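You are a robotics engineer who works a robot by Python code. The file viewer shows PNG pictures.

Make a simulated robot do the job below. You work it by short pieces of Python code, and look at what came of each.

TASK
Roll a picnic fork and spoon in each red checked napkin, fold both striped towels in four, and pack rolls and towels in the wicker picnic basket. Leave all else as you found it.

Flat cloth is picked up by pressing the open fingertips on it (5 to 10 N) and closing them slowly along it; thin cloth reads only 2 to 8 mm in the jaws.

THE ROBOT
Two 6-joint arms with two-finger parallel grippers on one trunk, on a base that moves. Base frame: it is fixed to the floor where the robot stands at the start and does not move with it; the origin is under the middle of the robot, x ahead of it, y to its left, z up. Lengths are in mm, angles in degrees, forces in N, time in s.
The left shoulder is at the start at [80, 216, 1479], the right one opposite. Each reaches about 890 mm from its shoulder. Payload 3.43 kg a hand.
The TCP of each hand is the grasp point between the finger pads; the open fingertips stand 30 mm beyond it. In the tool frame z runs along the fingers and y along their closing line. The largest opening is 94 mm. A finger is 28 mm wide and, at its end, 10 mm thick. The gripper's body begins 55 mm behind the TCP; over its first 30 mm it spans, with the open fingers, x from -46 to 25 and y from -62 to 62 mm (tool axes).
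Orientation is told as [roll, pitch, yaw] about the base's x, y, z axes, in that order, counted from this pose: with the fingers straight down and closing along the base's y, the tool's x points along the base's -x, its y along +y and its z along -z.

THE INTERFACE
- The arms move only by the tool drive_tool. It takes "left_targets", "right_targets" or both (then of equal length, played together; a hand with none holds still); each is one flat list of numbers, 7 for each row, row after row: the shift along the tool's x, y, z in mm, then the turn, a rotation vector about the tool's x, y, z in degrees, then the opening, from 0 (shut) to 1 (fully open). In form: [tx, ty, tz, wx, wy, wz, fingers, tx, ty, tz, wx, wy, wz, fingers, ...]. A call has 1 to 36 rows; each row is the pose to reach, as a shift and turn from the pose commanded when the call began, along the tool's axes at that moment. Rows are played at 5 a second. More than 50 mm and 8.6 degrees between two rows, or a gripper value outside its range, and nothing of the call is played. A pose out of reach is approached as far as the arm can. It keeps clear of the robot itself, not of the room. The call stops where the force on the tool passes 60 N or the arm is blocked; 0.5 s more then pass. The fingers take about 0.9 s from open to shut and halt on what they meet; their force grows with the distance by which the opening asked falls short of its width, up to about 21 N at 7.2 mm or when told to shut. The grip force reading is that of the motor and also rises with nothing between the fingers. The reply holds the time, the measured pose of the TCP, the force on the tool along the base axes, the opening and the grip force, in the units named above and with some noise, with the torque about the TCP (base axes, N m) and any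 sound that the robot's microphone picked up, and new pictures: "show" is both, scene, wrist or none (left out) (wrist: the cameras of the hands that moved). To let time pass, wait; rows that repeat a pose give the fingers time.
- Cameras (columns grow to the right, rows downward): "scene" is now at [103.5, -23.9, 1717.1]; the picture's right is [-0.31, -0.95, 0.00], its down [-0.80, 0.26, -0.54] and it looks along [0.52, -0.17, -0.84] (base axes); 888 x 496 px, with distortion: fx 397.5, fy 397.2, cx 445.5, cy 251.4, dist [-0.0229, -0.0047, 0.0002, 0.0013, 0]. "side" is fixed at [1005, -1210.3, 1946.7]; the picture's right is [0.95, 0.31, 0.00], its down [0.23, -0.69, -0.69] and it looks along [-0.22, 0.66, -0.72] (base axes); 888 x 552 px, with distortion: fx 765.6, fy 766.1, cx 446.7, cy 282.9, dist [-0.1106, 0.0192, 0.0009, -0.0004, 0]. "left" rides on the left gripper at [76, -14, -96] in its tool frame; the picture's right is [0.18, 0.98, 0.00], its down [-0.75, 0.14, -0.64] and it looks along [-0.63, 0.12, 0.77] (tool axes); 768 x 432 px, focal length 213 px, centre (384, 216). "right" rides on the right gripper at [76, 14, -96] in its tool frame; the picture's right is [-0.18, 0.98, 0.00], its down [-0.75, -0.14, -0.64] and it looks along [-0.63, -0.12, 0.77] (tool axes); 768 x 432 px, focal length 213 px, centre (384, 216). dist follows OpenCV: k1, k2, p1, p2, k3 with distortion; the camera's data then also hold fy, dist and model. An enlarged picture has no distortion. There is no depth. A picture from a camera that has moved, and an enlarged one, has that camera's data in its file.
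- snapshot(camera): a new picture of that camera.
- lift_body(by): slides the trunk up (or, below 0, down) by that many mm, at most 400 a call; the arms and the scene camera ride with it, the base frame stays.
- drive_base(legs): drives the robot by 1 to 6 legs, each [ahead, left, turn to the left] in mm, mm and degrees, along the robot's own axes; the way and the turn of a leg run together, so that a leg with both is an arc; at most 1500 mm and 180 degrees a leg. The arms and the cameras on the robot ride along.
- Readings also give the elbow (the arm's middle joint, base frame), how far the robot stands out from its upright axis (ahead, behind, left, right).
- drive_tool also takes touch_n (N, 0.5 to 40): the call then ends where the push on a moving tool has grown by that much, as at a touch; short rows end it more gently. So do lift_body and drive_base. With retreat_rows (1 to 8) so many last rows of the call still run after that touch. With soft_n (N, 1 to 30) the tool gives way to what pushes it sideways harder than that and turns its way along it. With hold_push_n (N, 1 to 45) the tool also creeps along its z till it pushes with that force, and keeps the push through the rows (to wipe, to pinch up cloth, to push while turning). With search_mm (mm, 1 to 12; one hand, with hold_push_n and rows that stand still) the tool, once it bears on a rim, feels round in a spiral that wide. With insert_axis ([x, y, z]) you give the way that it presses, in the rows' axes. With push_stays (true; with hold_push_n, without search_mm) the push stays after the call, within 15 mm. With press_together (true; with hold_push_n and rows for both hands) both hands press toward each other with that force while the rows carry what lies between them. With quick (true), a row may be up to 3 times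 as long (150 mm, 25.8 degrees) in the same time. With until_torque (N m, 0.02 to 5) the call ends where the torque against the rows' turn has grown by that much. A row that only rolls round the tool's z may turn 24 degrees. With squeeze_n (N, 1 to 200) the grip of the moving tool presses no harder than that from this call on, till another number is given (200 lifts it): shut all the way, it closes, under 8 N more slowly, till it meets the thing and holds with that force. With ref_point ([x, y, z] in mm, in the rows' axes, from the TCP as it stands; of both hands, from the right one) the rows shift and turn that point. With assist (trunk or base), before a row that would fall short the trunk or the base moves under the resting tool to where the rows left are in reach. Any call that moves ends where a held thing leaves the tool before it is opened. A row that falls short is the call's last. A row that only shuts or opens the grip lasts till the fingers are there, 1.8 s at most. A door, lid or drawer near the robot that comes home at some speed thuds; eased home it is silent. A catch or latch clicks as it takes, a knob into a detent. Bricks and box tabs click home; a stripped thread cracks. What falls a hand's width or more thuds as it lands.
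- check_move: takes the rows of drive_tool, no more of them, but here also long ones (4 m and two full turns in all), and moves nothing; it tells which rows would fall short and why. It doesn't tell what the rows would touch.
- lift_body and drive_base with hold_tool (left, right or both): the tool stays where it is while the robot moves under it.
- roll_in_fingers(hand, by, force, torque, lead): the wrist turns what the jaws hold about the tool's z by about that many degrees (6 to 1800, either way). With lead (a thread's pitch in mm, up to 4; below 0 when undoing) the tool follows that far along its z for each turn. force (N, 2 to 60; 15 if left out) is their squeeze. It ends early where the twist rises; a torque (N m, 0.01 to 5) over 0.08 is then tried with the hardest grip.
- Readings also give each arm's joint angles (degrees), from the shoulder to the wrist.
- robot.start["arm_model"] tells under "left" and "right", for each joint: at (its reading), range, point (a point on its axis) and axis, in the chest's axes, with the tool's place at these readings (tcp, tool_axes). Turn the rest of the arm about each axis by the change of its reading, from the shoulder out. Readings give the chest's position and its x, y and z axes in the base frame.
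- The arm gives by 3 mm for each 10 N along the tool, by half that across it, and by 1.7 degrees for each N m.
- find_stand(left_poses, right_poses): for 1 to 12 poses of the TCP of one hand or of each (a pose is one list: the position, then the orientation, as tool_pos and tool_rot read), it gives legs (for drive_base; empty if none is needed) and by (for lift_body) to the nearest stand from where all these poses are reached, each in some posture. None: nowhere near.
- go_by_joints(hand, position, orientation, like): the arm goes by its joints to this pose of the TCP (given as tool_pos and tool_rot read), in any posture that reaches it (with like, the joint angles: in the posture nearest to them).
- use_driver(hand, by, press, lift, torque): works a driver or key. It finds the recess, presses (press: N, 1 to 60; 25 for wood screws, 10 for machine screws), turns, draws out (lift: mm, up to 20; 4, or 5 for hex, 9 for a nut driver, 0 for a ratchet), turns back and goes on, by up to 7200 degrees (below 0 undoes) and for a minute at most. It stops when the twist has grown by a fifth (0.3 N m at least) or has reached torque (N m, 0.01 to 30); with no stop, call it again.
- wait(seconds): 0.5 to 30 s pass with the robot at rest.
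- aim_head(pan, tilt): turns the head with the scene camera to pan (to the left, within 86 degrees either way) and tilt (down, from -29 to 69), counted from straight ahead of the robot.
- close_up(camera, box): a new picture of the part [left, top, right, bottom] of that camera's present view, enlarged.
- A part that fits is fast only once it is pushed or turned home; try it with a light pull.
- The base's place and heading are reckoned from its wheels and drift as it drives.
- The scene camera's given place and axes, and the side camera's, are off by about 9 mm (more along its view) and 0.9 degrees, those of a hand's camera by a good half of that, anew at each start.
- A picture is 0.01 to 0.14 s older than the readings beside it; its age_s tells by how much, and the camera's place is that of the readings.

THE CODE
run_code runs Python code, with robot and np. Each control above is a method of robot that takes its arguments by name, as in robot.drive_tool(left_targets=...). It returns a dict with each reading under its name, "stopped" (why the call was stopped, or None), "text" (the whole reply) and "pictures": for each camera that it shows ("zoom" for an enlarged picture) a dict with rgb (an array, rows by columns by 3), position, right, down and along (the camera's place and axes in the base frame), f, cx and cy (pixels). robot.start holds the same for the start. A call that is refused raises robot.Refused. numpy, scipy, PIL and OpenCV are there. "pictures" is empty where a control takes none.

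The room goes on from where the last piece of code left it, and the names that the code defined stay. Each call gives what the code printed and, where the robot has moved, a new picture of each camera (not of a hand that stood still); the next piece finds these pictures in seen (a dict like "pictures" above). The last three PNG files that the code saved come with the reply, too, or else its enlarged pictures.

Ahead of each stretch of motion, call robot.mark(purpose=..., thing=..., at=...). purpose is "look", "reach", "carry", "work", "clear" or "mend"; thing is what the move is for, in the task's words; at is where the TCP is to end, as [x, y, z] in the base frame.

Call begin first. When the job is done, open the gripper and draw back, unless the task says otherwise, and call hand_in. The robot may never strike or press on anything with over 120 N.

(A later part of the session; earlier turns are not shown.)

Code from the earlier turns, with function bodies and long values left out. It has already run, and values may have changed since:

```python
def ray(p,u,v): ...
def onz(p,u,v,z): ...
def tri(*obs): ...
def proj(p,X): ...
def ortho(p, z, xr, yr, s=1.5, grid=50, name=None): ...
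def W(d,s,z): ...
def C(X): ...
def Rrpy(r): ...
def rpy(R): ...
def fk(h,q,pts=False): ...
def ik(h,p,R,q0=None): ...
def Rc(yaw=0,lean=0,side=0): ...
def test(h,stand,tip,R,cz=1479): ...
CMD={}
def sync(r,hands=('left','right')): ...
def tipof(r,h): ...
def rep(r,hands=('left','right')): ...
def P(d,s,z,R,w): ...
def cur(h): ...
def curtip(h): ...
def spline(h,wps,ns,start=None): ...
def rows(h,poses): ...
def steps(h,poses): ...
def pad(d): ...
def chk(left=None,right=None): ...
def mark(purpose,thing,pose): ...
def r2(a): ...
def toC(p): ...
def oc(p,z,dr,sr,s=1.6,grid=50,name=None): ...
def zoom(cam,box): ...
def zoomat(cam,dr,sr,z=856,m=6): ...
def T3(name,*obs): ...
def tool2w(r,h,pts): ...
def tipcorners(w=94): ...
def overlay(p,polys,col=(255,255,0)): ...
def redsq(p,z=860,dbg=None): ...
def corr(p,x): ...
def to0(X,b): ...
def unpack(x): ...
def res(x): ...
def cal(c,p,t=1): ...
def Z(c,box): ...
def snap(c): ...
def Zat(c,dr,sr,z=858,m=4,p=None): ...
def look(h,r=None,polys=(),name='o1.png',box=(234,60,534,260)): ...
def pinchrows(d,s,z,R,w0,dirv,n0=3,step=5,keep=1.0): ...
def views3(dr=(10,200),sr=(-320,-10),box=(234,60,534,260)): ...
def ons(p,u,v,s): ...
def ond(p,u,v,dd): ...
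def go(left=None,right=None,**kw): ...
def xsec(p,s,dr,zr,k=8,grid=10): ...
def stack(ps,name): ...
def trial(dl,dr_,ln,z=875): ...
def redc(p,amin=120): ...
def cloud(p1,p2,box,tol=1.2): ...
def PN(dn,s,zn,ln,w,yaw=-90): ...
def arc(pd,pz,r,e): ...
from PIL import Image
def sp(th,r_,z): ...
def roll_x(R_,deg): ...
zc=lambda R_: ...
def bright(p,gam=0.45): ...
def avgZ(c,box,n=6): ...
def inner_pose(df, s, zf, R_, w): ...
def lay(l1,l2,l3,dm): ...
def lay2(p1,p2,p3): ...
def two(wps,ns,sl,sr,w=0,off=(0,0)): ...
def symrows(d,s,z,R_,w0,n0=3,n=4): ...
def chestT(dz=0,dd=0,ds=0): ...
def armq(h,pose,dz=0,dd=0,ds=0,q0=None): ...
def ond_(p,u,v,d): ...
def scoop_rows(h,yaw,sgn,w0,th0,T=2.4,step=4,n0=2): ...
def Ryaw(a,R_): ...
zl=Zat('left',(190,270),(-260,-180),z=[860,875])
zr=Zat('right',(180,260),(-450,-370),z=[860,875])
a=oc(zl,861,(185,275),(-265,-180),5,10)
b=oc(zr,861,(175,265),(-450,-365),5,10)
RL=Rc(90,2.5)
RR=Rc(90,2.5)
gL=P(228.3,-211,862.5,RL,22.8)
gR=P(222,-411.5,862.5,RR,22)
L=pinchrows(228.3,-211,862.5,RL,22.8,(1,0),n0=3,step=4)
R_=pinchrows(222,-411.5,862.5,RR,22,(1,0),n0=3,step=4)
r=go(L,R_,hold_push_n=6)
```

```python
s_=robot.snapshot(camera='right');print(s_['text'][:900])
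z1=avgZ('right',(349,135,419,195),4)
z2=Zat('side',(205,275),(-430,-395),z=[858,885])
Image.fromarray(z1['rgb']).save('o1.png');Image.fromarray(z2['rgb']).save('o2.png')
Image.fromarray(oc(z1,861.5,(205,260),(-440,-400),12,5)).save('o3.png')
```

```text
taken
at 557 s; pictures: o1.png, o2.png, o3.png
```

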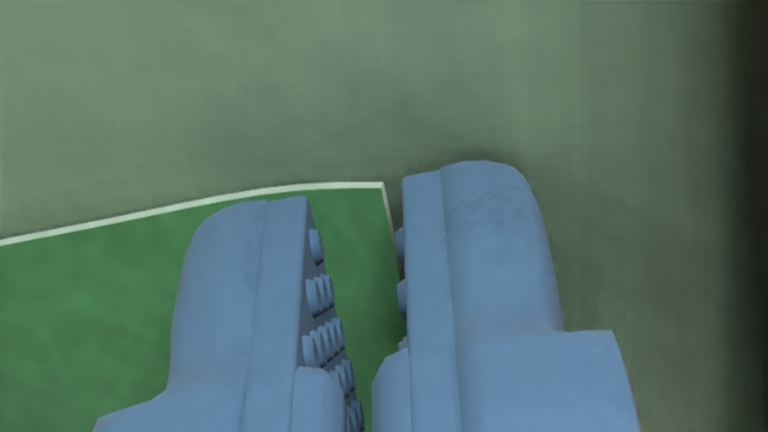

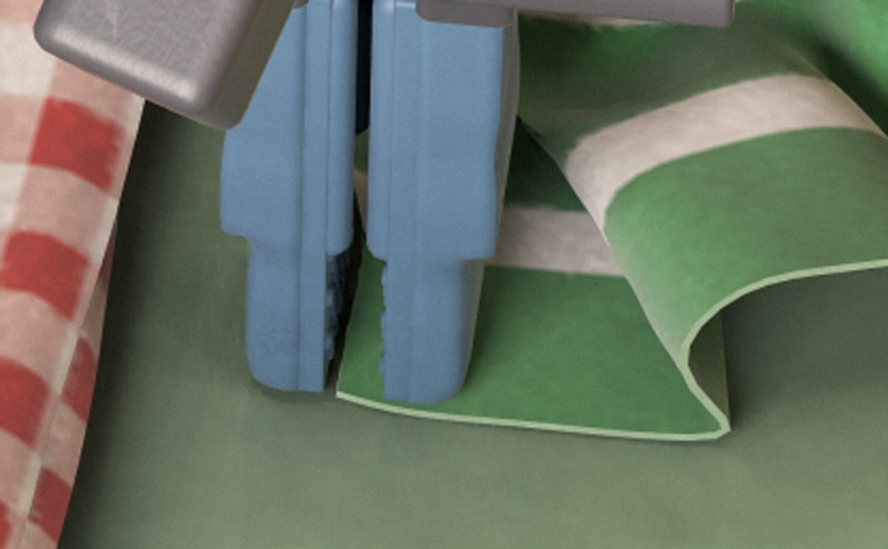

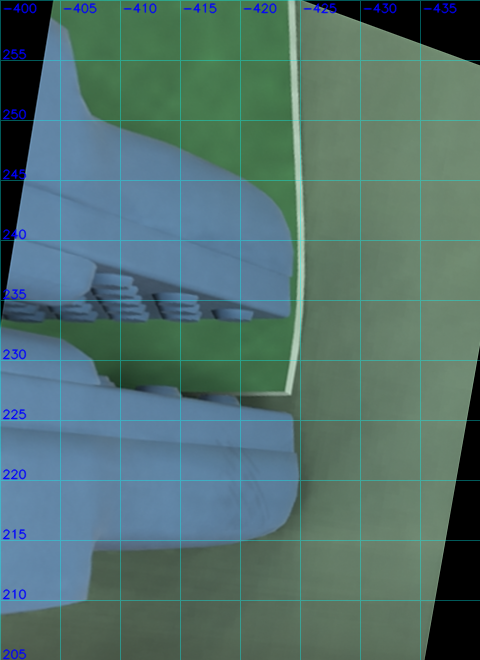

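```python
RR=Rc(90,1.4)
rows_=[P(229.5,-411.3,866,Rc(90,2.3),7),P(234,-411.3,867,Rc(90,1.8),18),P(238.3,-411.3,866.5,RR,28),P(238.3,-411.3,865,RR,28),P(238.3,-411.3,862.5,RR,28)]
mark('mend','green striped towel (right corner, grip anew)',rows_[-1])
r=go(None,rows_)
z1=avgZ('right',(329,125,439,205),3)
z2=Zat('side',(205,285),(-430,-395),z=[858,885])
Image.fromarray(z1['rgb']).save('o1.png');Image.fromarray(z2['rgb']).save('o2.png')
```

```text
t 559.5 stopped None
  right tip [ 237.6 -411.8  862.2] rot [-1.3, 0.1, 97.8] F [0.8, 0.3, -1.1] w 27.6 g 0.0 q [-17.1, 28.1, 0.0, 54.1, -0.5, -81.0, -72.4]
at 560 s; pictures: scene, right, side, o1.png, o2.png
```

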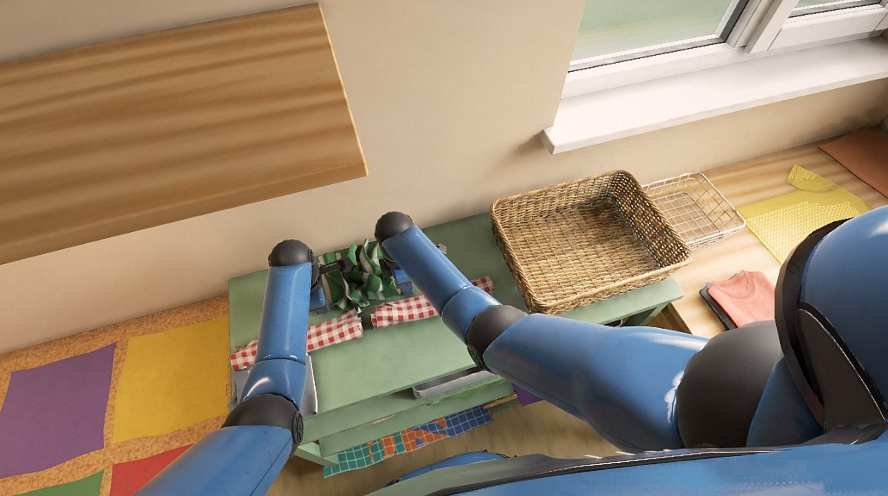

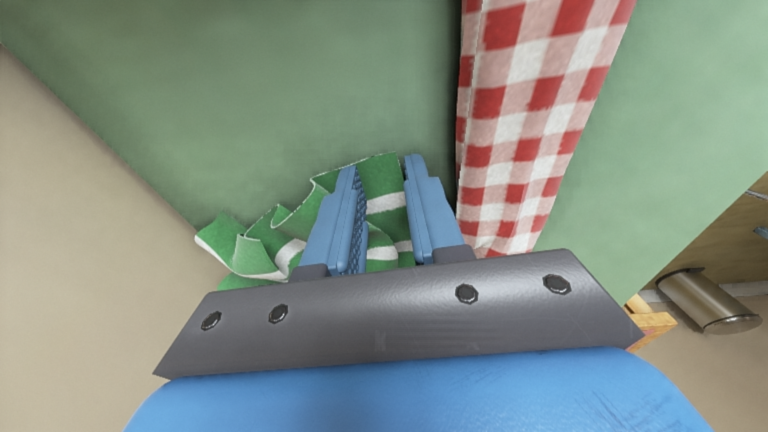

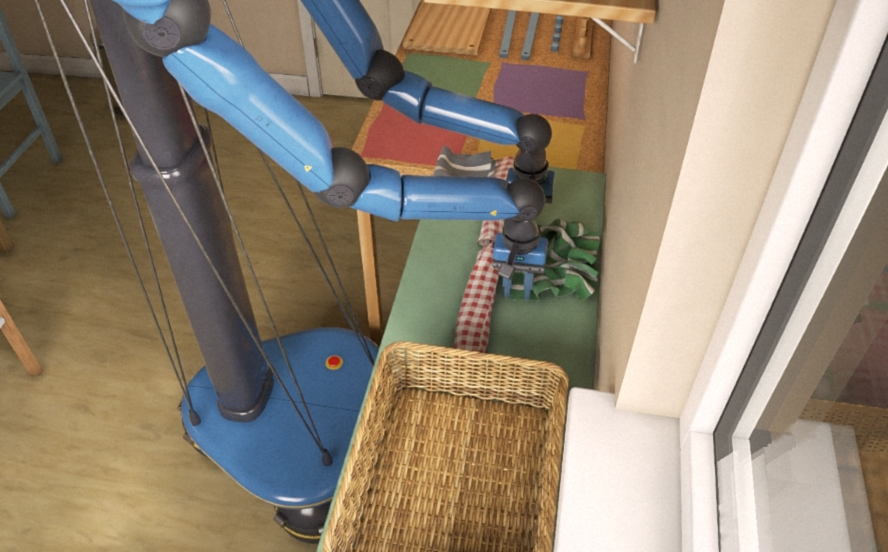

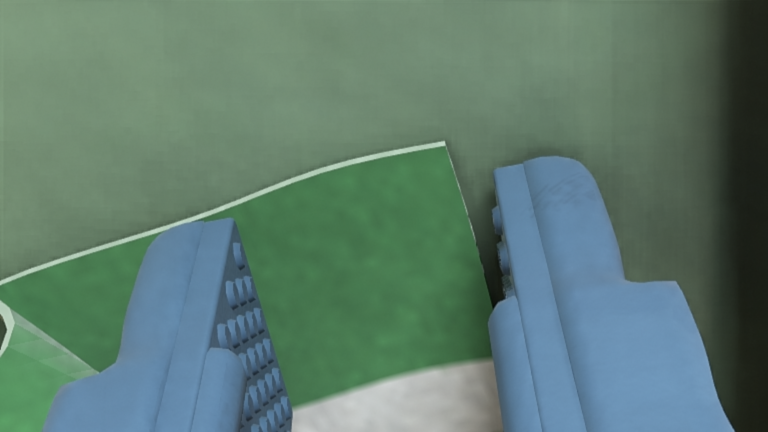

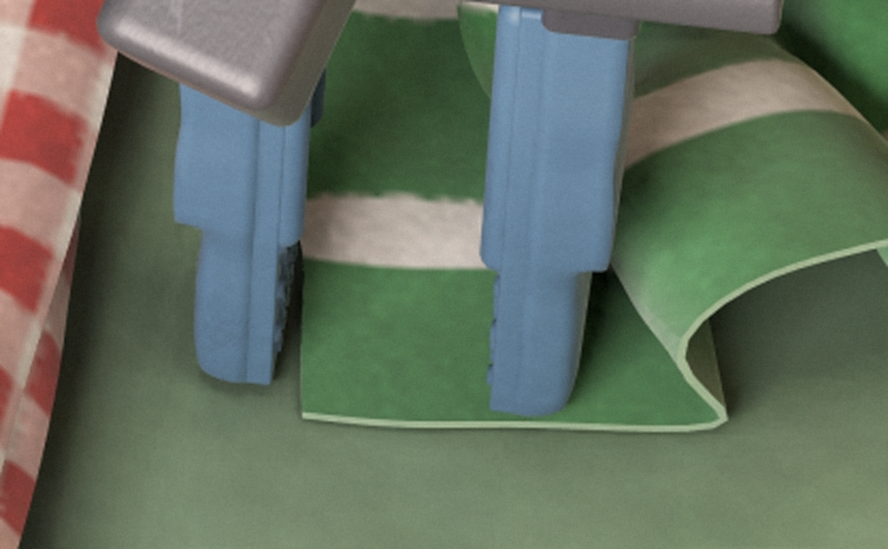

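```python
R_=pinchrows(238.3,-411.3,862.5,RR,27.6,(1,0),n0=4,step=4)
print([round(p[2],1) for p in R_])
mark('mend','green striped towel (pinch right corner)',R_[-1])
r=go(None,R_,hold_push_n=7)
z1=avgZ('right',(329,125,439,205),3)
z2=Zat('side',(205,285),(-430,-395),z=[858,885])
Image.fromarray(z1['rgb']).save('o1.png');Image.fromarray(z2['rgb']).save('o2.png')
```

```text
[27.6, 27.6, 27.6, 27.6, 23.6, 19.6, 15.6, 11.6, 0.0, 0.0]
t 562.4 stopped None
  right tip [ 248.4 -411.2  861.7] rot [-1.3, 0.1, 97.8] F [-3.9, -0.5, 9.7] w 2.9 g 2.1 q [-16.8, 31.0, 0.0, 49.1, -0.5, -78.9, -72.7]
at 562 s; pictures: scene, right, side, o1.png, o2.png
```

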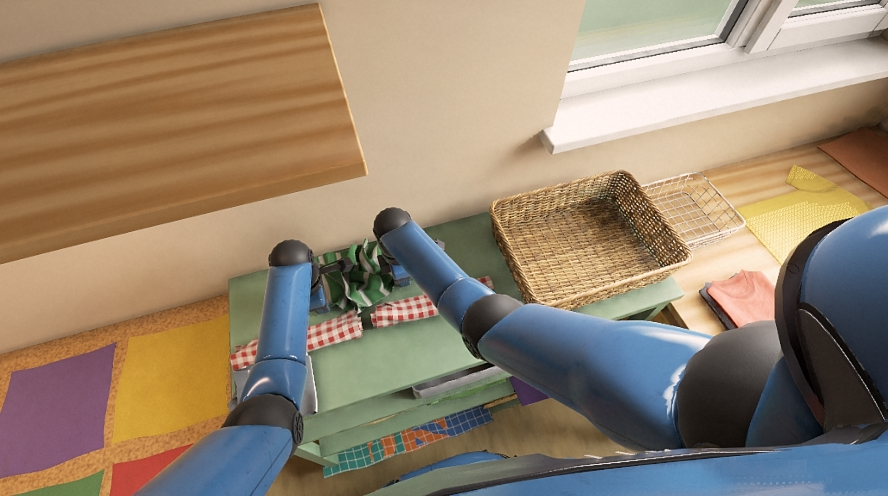

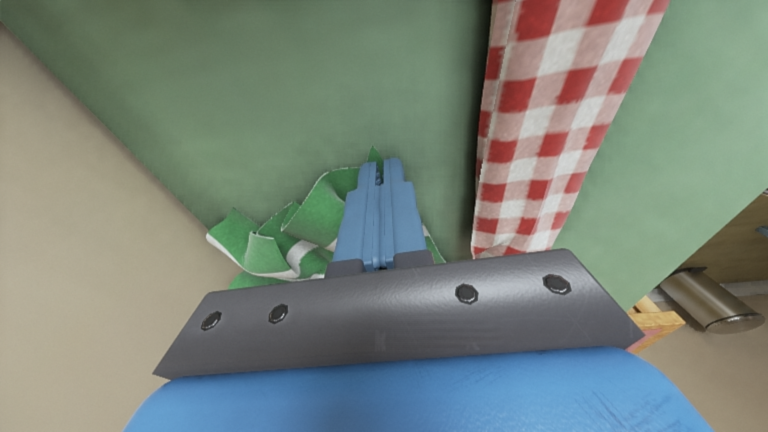

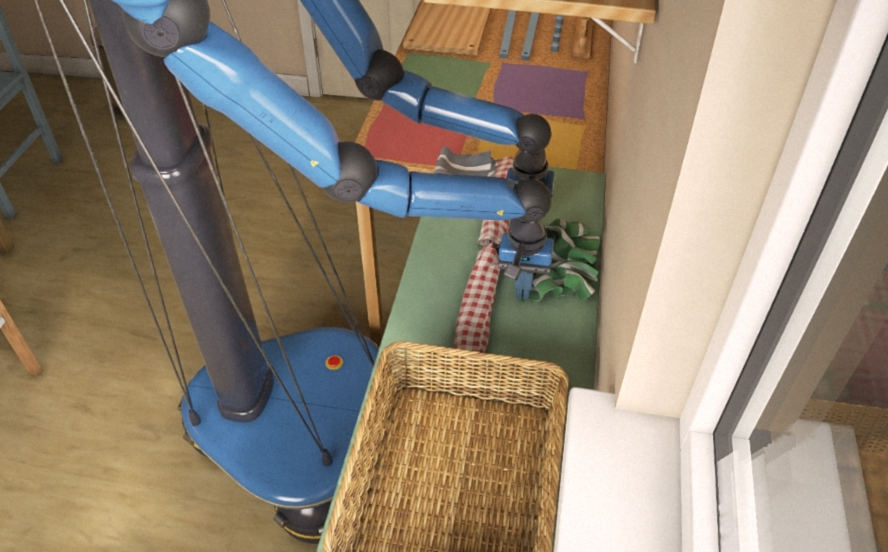

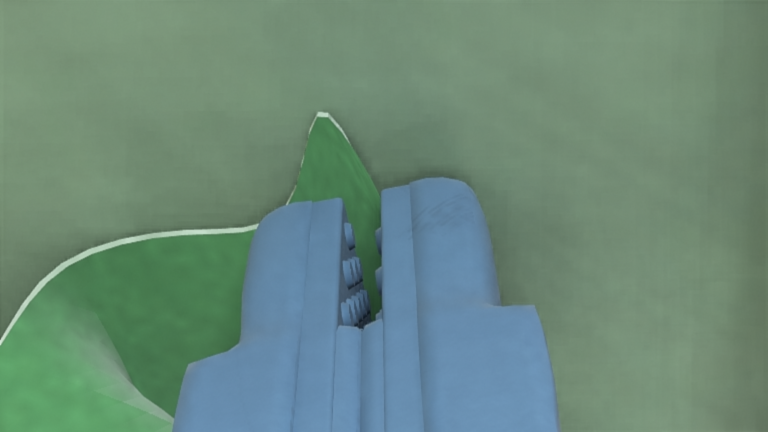

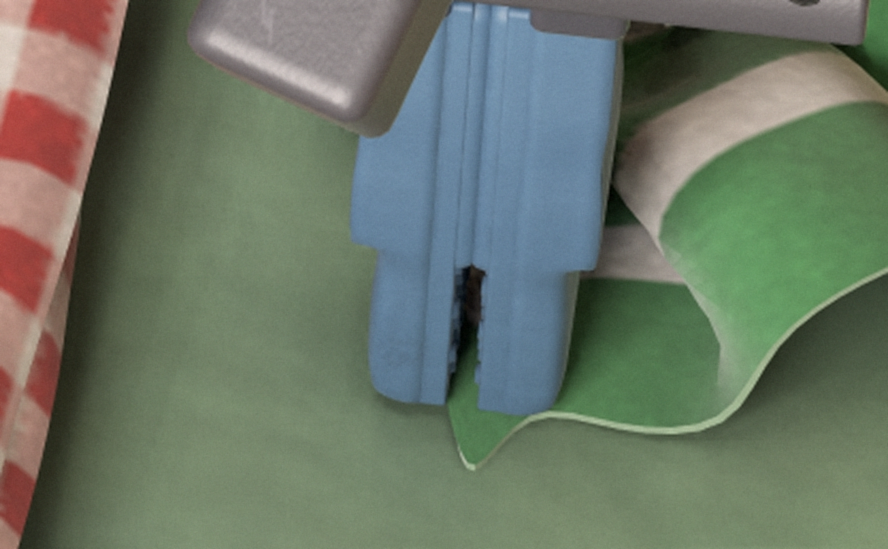

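```python
L=spline('left',[P(238,-211,897,Rc(90,3),0)],[4]);R_=spline('right',[P(246,-412,897,Rc(90,3),0)],[4])
mark('work','green striped towel (lift by its corners)',L[-1])
r=go(L,R_)
Image.fromarray(np.hstack([Z('left',(284,90,484,240))['rgb'],Z('right',(284,90,484,240))['rgb']])).save('o1.png')
z2=Zat('side',(205,295),(-430,-395),z=[858,920]);Image.fromarray(z2['rgb']).save('o2.png')
k=Zat('scene',(200,330),(-440,-190),z=[860,920]);Image.fromarray(k['rgb']).save('o3.png')
```

```text
t 563.6 stopped stopped in row 3 (right hand): the held thing left the tool; the commanded pose is now the measured one
  left tip [ 237.2 -211.4  884.6] rot [-2.2, -0.4, 97.7] F [-0.7, -0.9, -1.0] w 2.0 g 20.7 q [-9.6, 23.1, 0.0, 66.3, -0.7, -87.3, 99.0]
  right tip [ 246.8 -412.7  885.4] rot [-2.0, 0.3, 97.8] F [0.7, -0.1, -2.5] w 0.0 g 16.8 q [-16.9, 28.0, 0.0, 58.7, -0.9, -84.8, -72.5]
at 564 s; pictures: scene, right, left, side, o1.png, o2.png, o3.png
```

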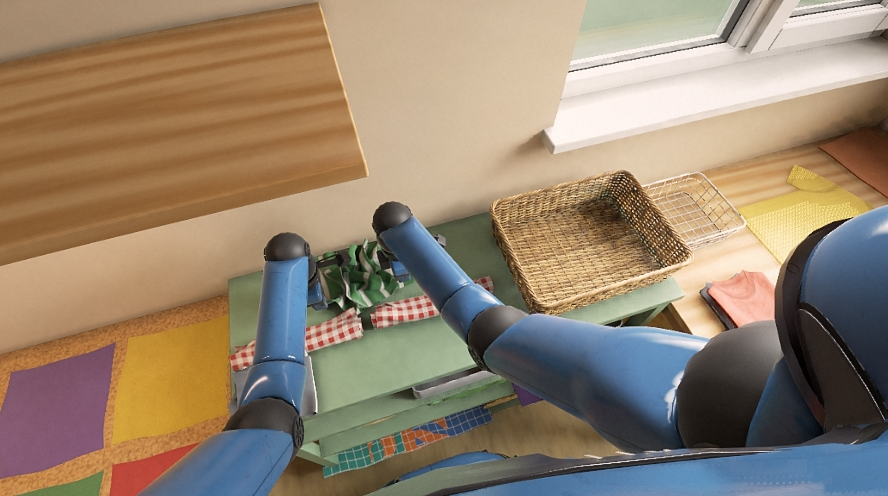

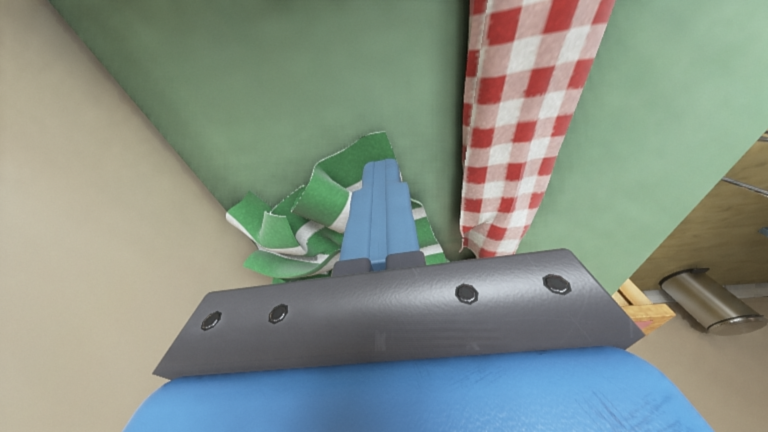

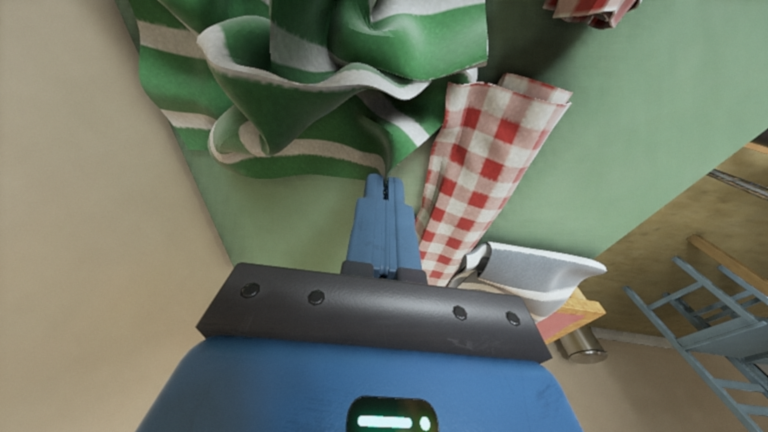

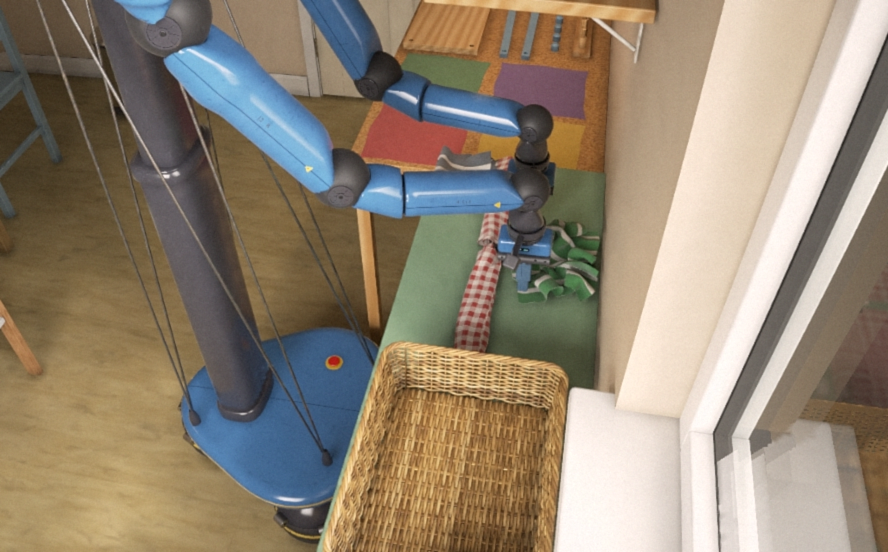

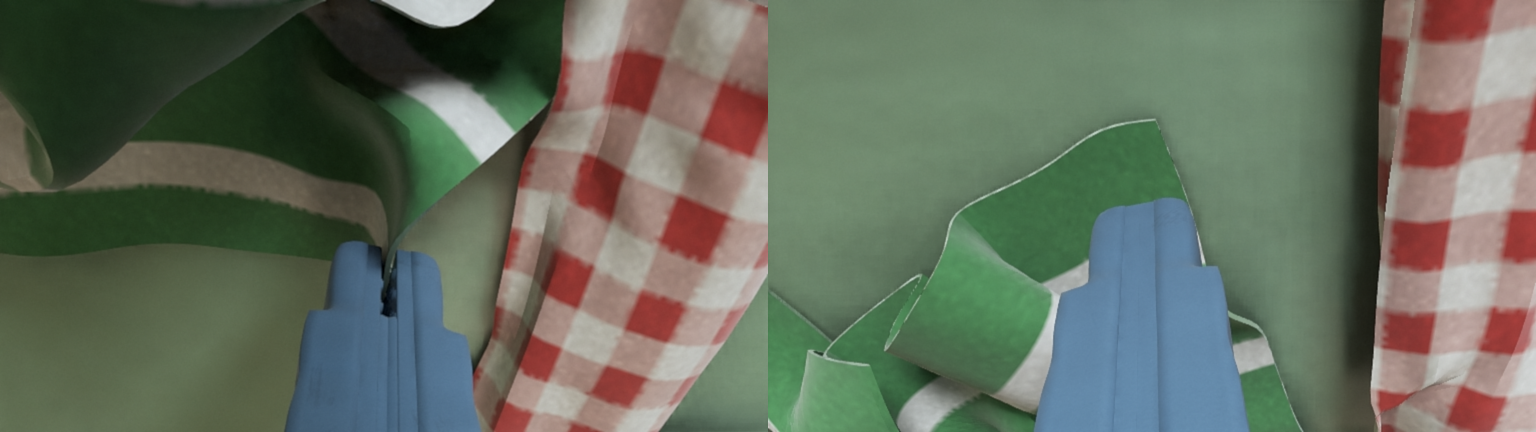

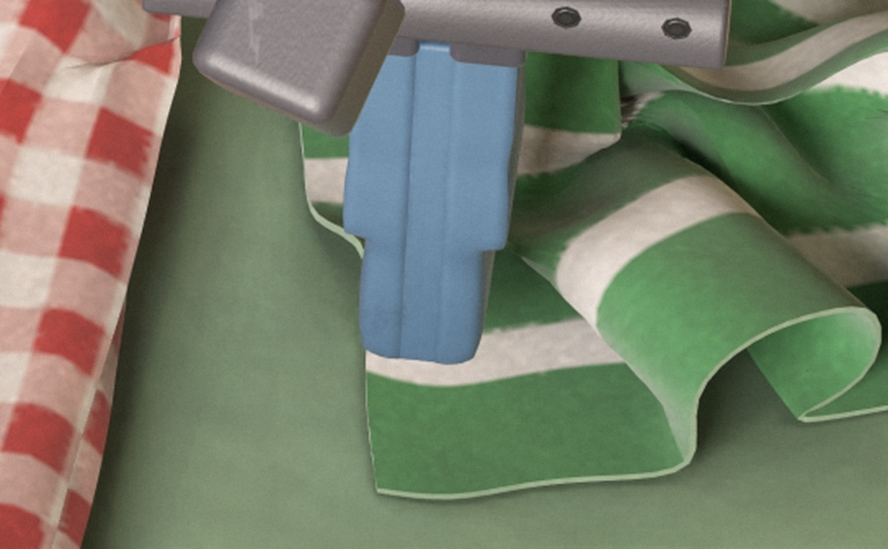

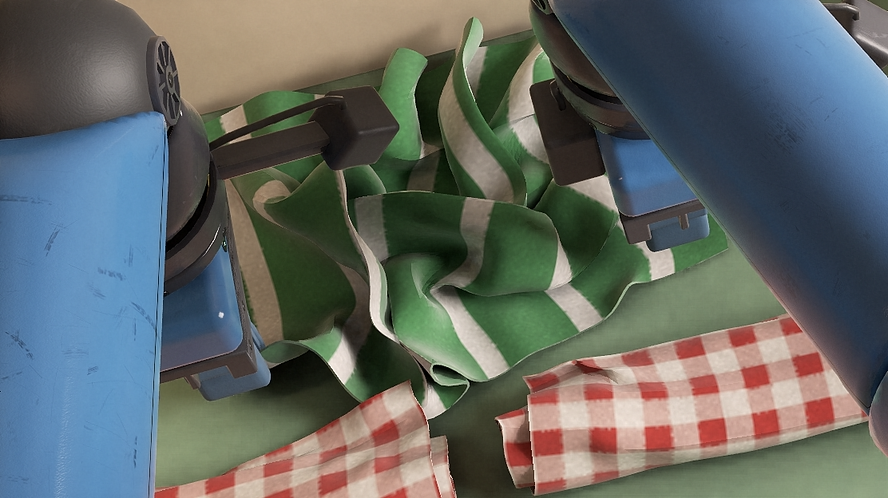

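```python
k=avgZ('scene',[365,272,415,302],5);g=Zat('side',(225,300),(-440,-345),z=[858,890]);zr=avgZ('right',(324,115,454,265),3)
Image.fromarray(k['rgb']).save('o1.png');Image.fromarray(g['rgb']).save('o2.png')
a=oc(k,861,(210,300),(-445,-335),5,10);b=oc(zr,861,(210,300),(-445,-335),5,10);c=oc(g,861,(210,300),(-445,-335),5,10)
Image.fromarray(np.hstack([a,b,c])).save('o3.png')
```

```text
at 564 s; pictures: o1.png, o2.png, o3.png
```

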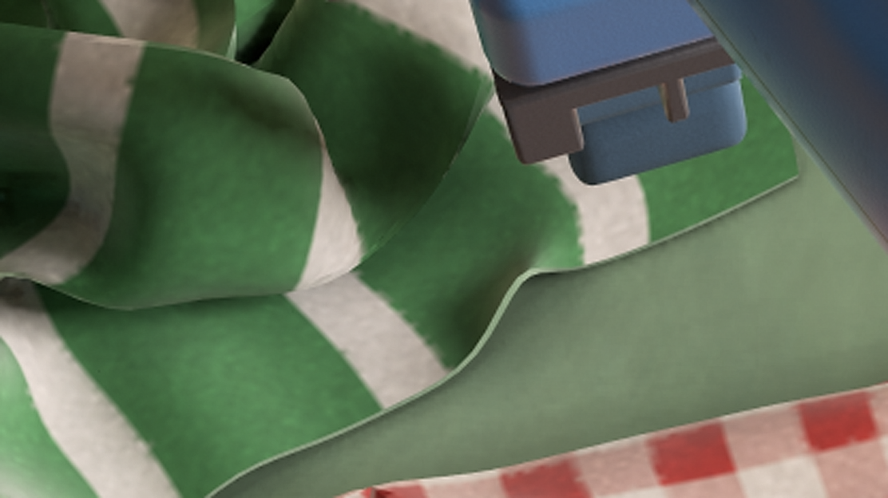

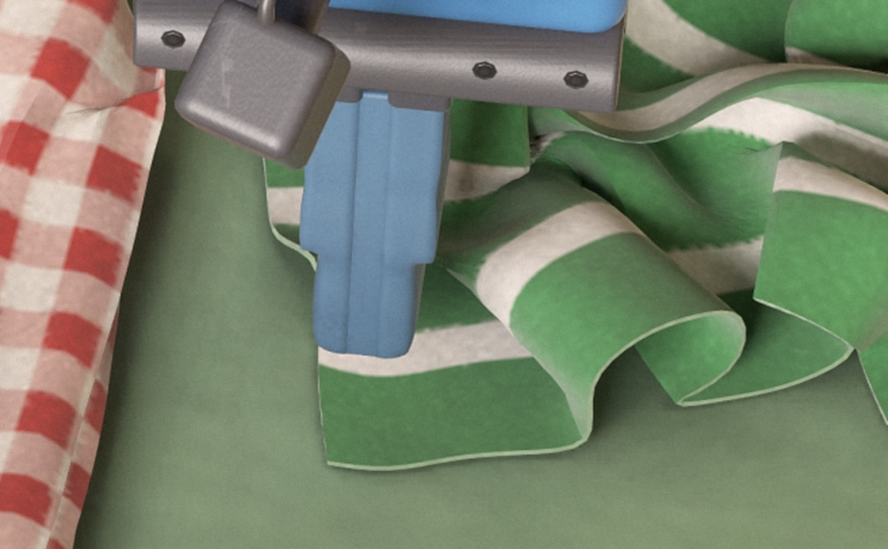

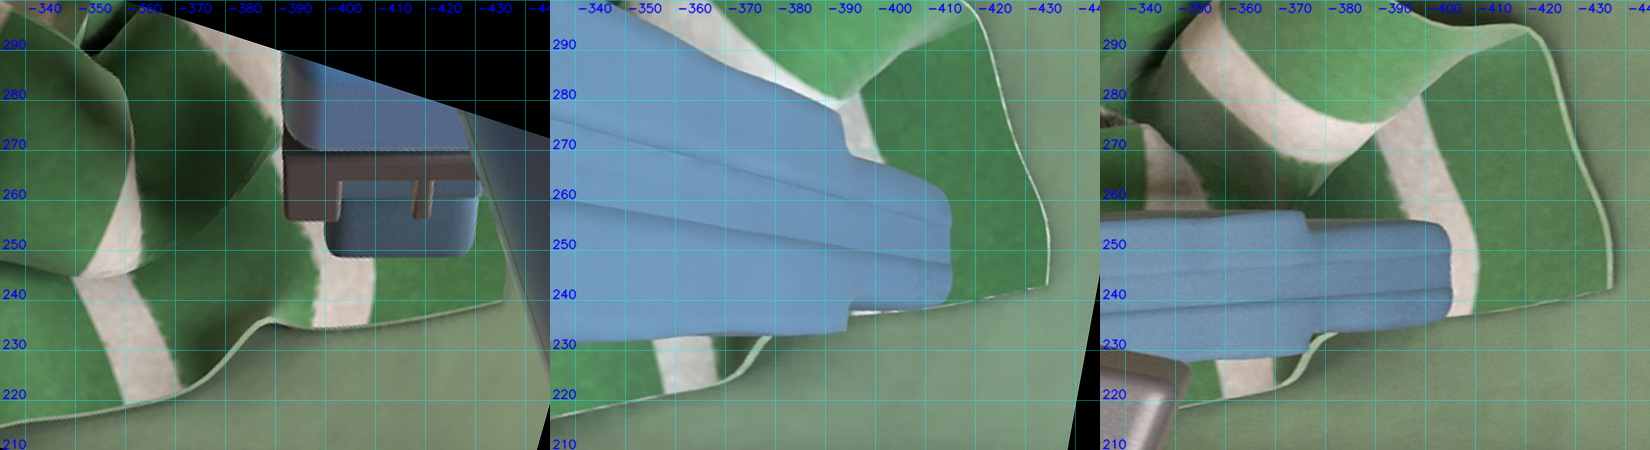

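```python
RR=Rc(101,1.3)
CMD['left'][2]=0
R_=spline('right',[P(247.3,-403,876,Rc(99,1.5),28),P(247.3,-401,862.7,RR,28)],[4,3])
mark('mend','green striped towel (right corner, grip anew)',R_[-1])
r=go(None,R_)
z1=avgZ('right',(319,115,449,215),3)
z2=Zat('side',(215,295),(-435,-375),z=[858,885])
Image.fromarray(z1['rgb']).save('o1.png');Image.fromarray(z2['rgb']).save('o2.png')
k=avgZ('scene',[365,272,415,302],3);Image.fromarray(k['rgb']).save('o3.png')
```

```text
t 566.0 stopped None
  right tip [ 245.7 -401.6  863.6] rot [-1.4, 0.3, 108.6] F [-1.2, 0.0, -0.7] w 28.1 g 0.2 q [-17.9, 30.3, 0.0, 50.9, -0.4, -79.8, -82.4]
at 566 s; pictures: scene, right, side, o1.png, o2.png, o3.png
```

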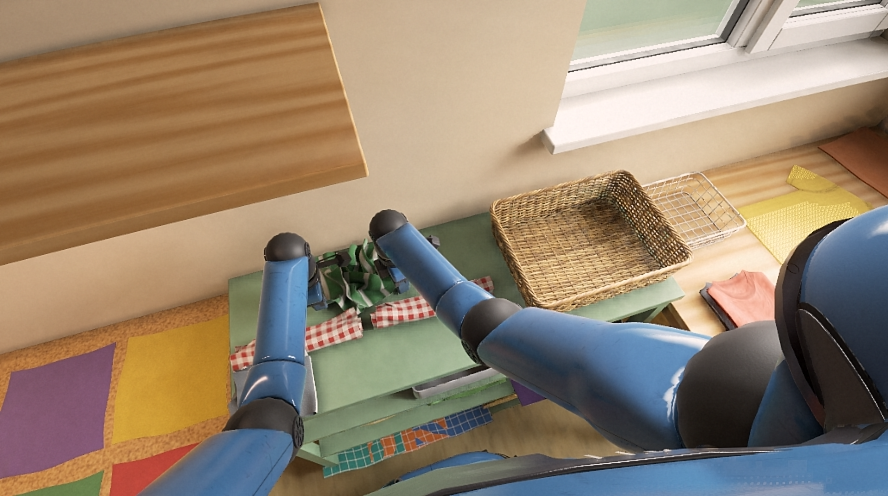

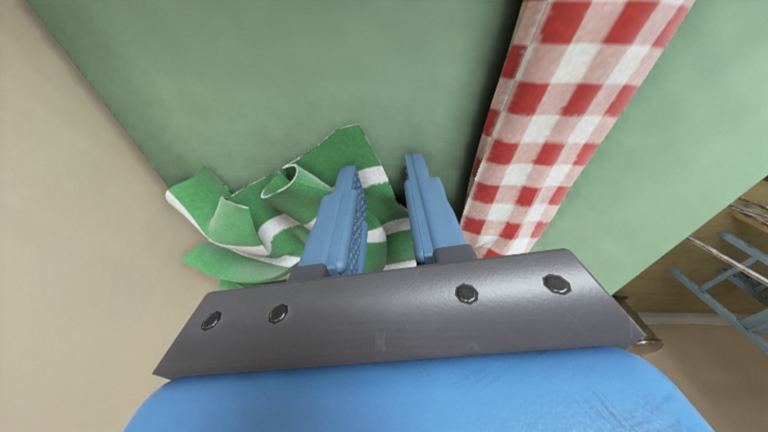

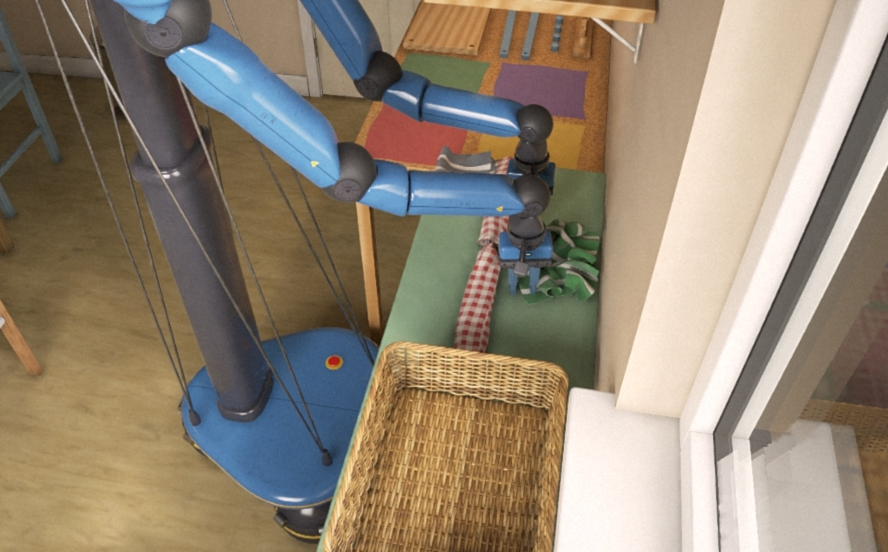

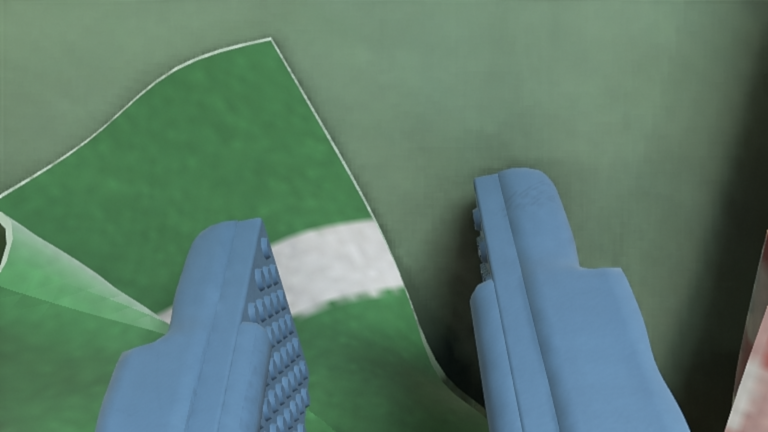

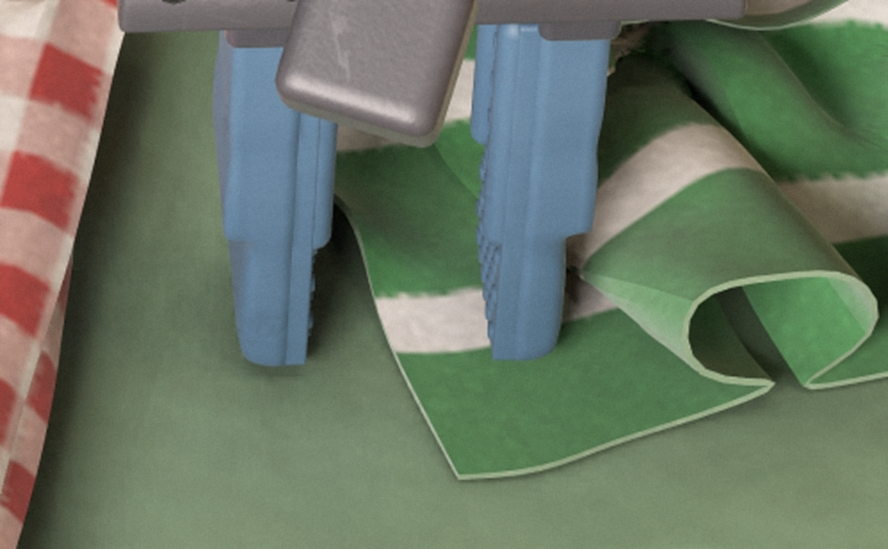

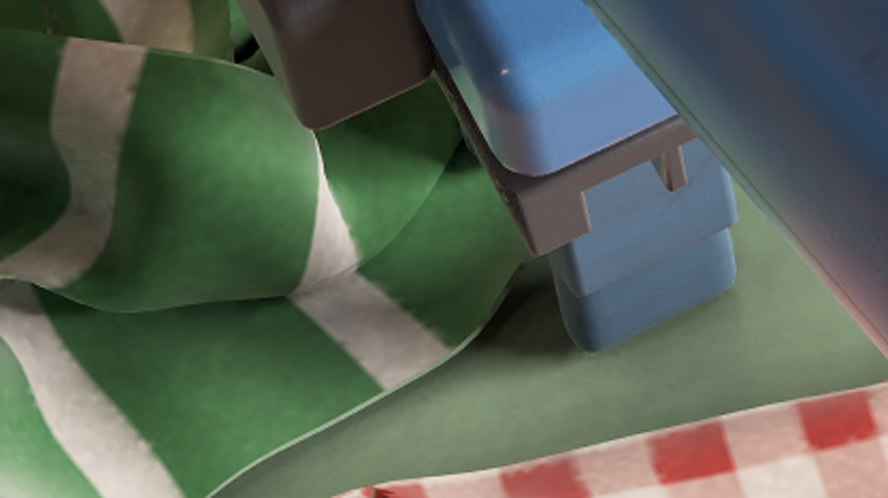

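```python
zr=avgZ('right',(319,110,449,260),3);g=Zat('side',(215,305),(-445,-360),z=[858,885])
a=oc(k,861,(215,305),(-445,-345),5.5,10);b=oc(zr,861,(215,305),(-445,-345),5.5,10);c=oc(g,861,(215,305),(-445,-345),5.5,10)
Image.fromarray(np.hstack([a,b,c])).save('o3.png');Image.fromarray(zr['rgb']).save('o1.png')
```

```text
at 566 s; pictures: o3.png, o1.png
```

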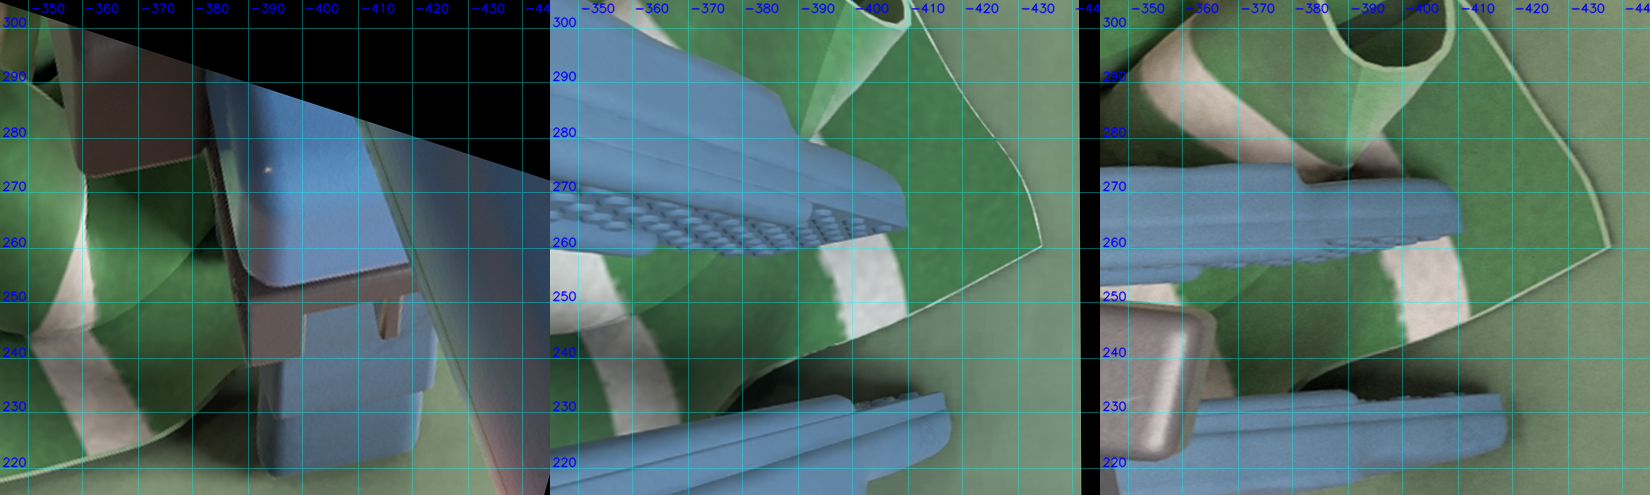

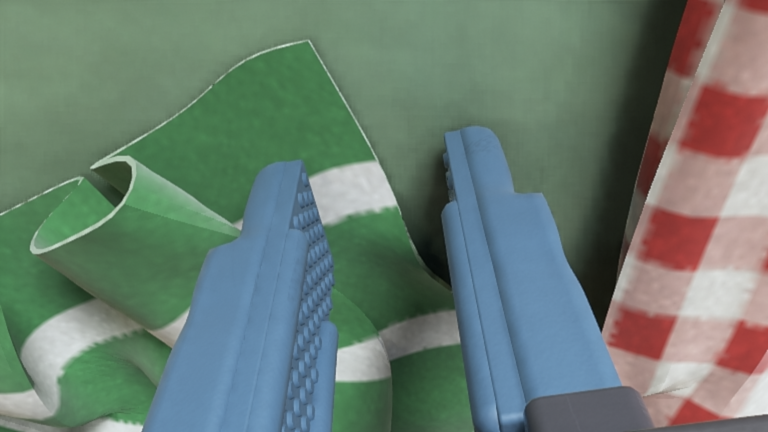

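```python
R_=pinchrows(247.3,-400,862.7,RR,28,(0.98,0.19),n0=4,step=4)
mark('mend','green striped towel (pinch right corner)',R_[-1])
r=go(None,R_,hold_push_n=7)
z1=avgZ('right',(319,115,449,215),3)
z2=Zat('side',(215,295),(-435,-375),z=[858,885])
Image.fromarray(z1['rgb']).save('o1.png');Image.fromarray(z2['rgb']).save('o2.png')
k=avgZ('scene',[365,272,415,302],3);Image.fromarray(k['rgb']).save('o3.png')
```

```text
t 568.5 stopped None
  right tip [ 256.9 -397.1  862. ] rot [-1.7, 0.2, 108.7] F [-2.8, -0.7, 6.6] w 7.9 g 19.6 q [-17.9, 33.5, 0.0, 44.8, -0.4, -76.7, -82.4]
at 568 s; pictures: scene, right, side, o1.png, o2.png, o3.png
```

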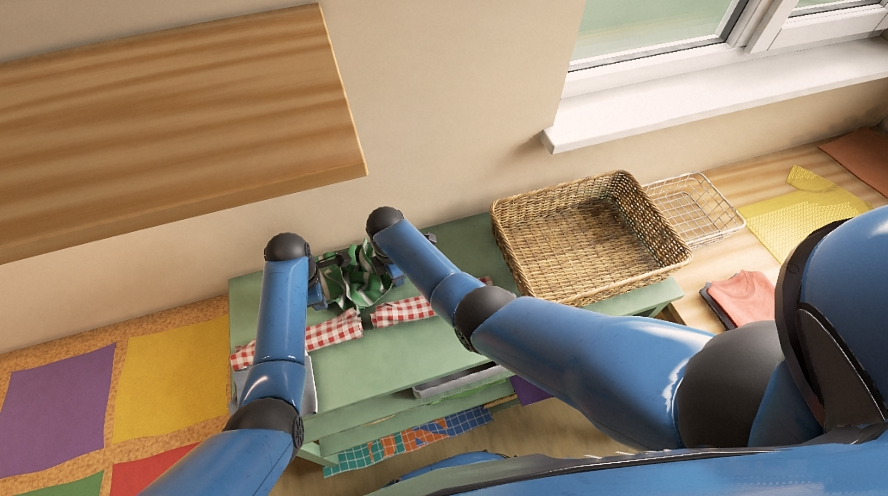

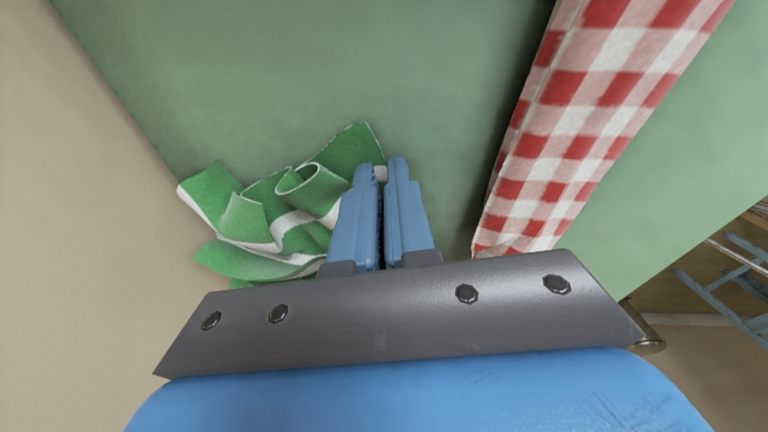

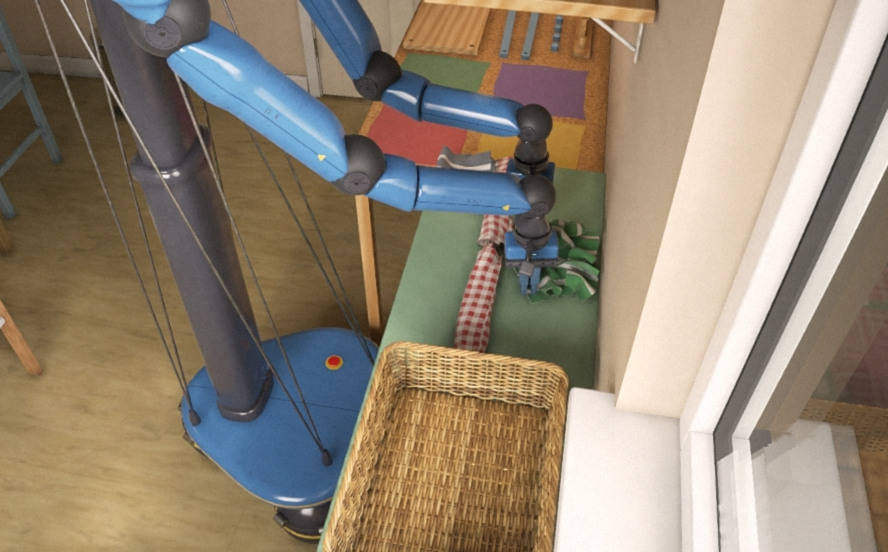

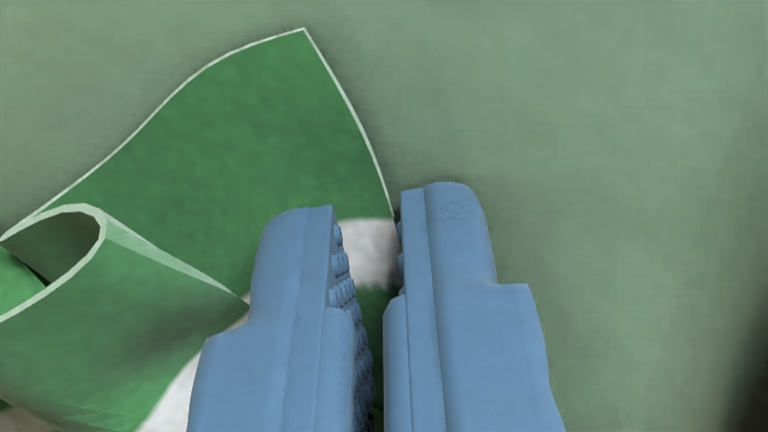

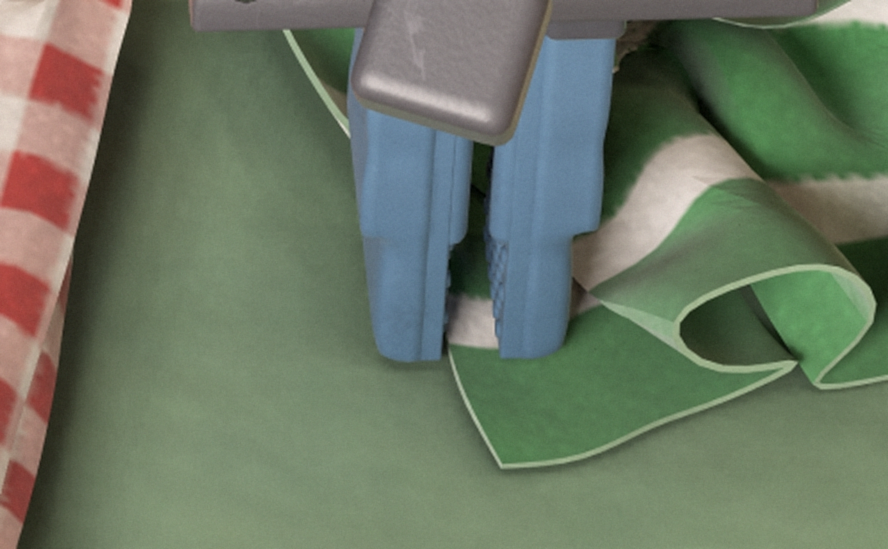

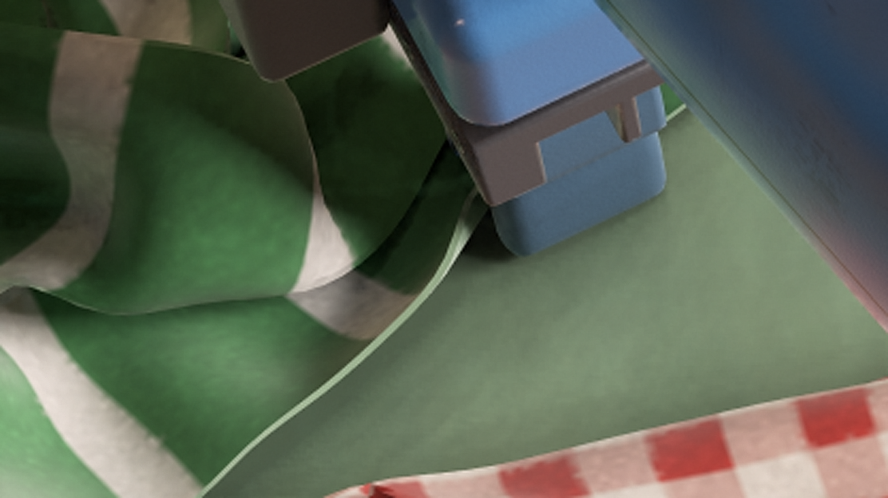

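```python
R_=spline('right',[P(256.5,-397.5,866,Rc(101,1.8),0),P(250,-400,886,Rc(97,2.5),0)],[2,4])
mark('work','green striped towel (lift right corner)',R_[-1])
r=go(None,R_)
z1=avgZ('right',(319,115,449,215),3)
z2=Zat('side',(215,295),(-435,-375),z=[858,905])
Image.fromarray(z1['rgb']).save('o1.png');Image.fromarray(z2['rgb']).save('o2.png')
k=avgZ('scene',[362,266,418,302],3);Image.fromarray(k['rgb']).save('o3.png')
```

```text
t 570.2 stopped None
  right tip [ 248.  -401.4  887. ] rot [-2.0, 0.5, 104.8] F [1.3, -0.3, -1.9] w 2.5 g 7.7 q [-18.0, 29.2, 0.0, 57.0, -0.9, -84.3, -78.5]
at 570 s; pictures: scene, right, side, o1.png, o2.png, o3.png
```

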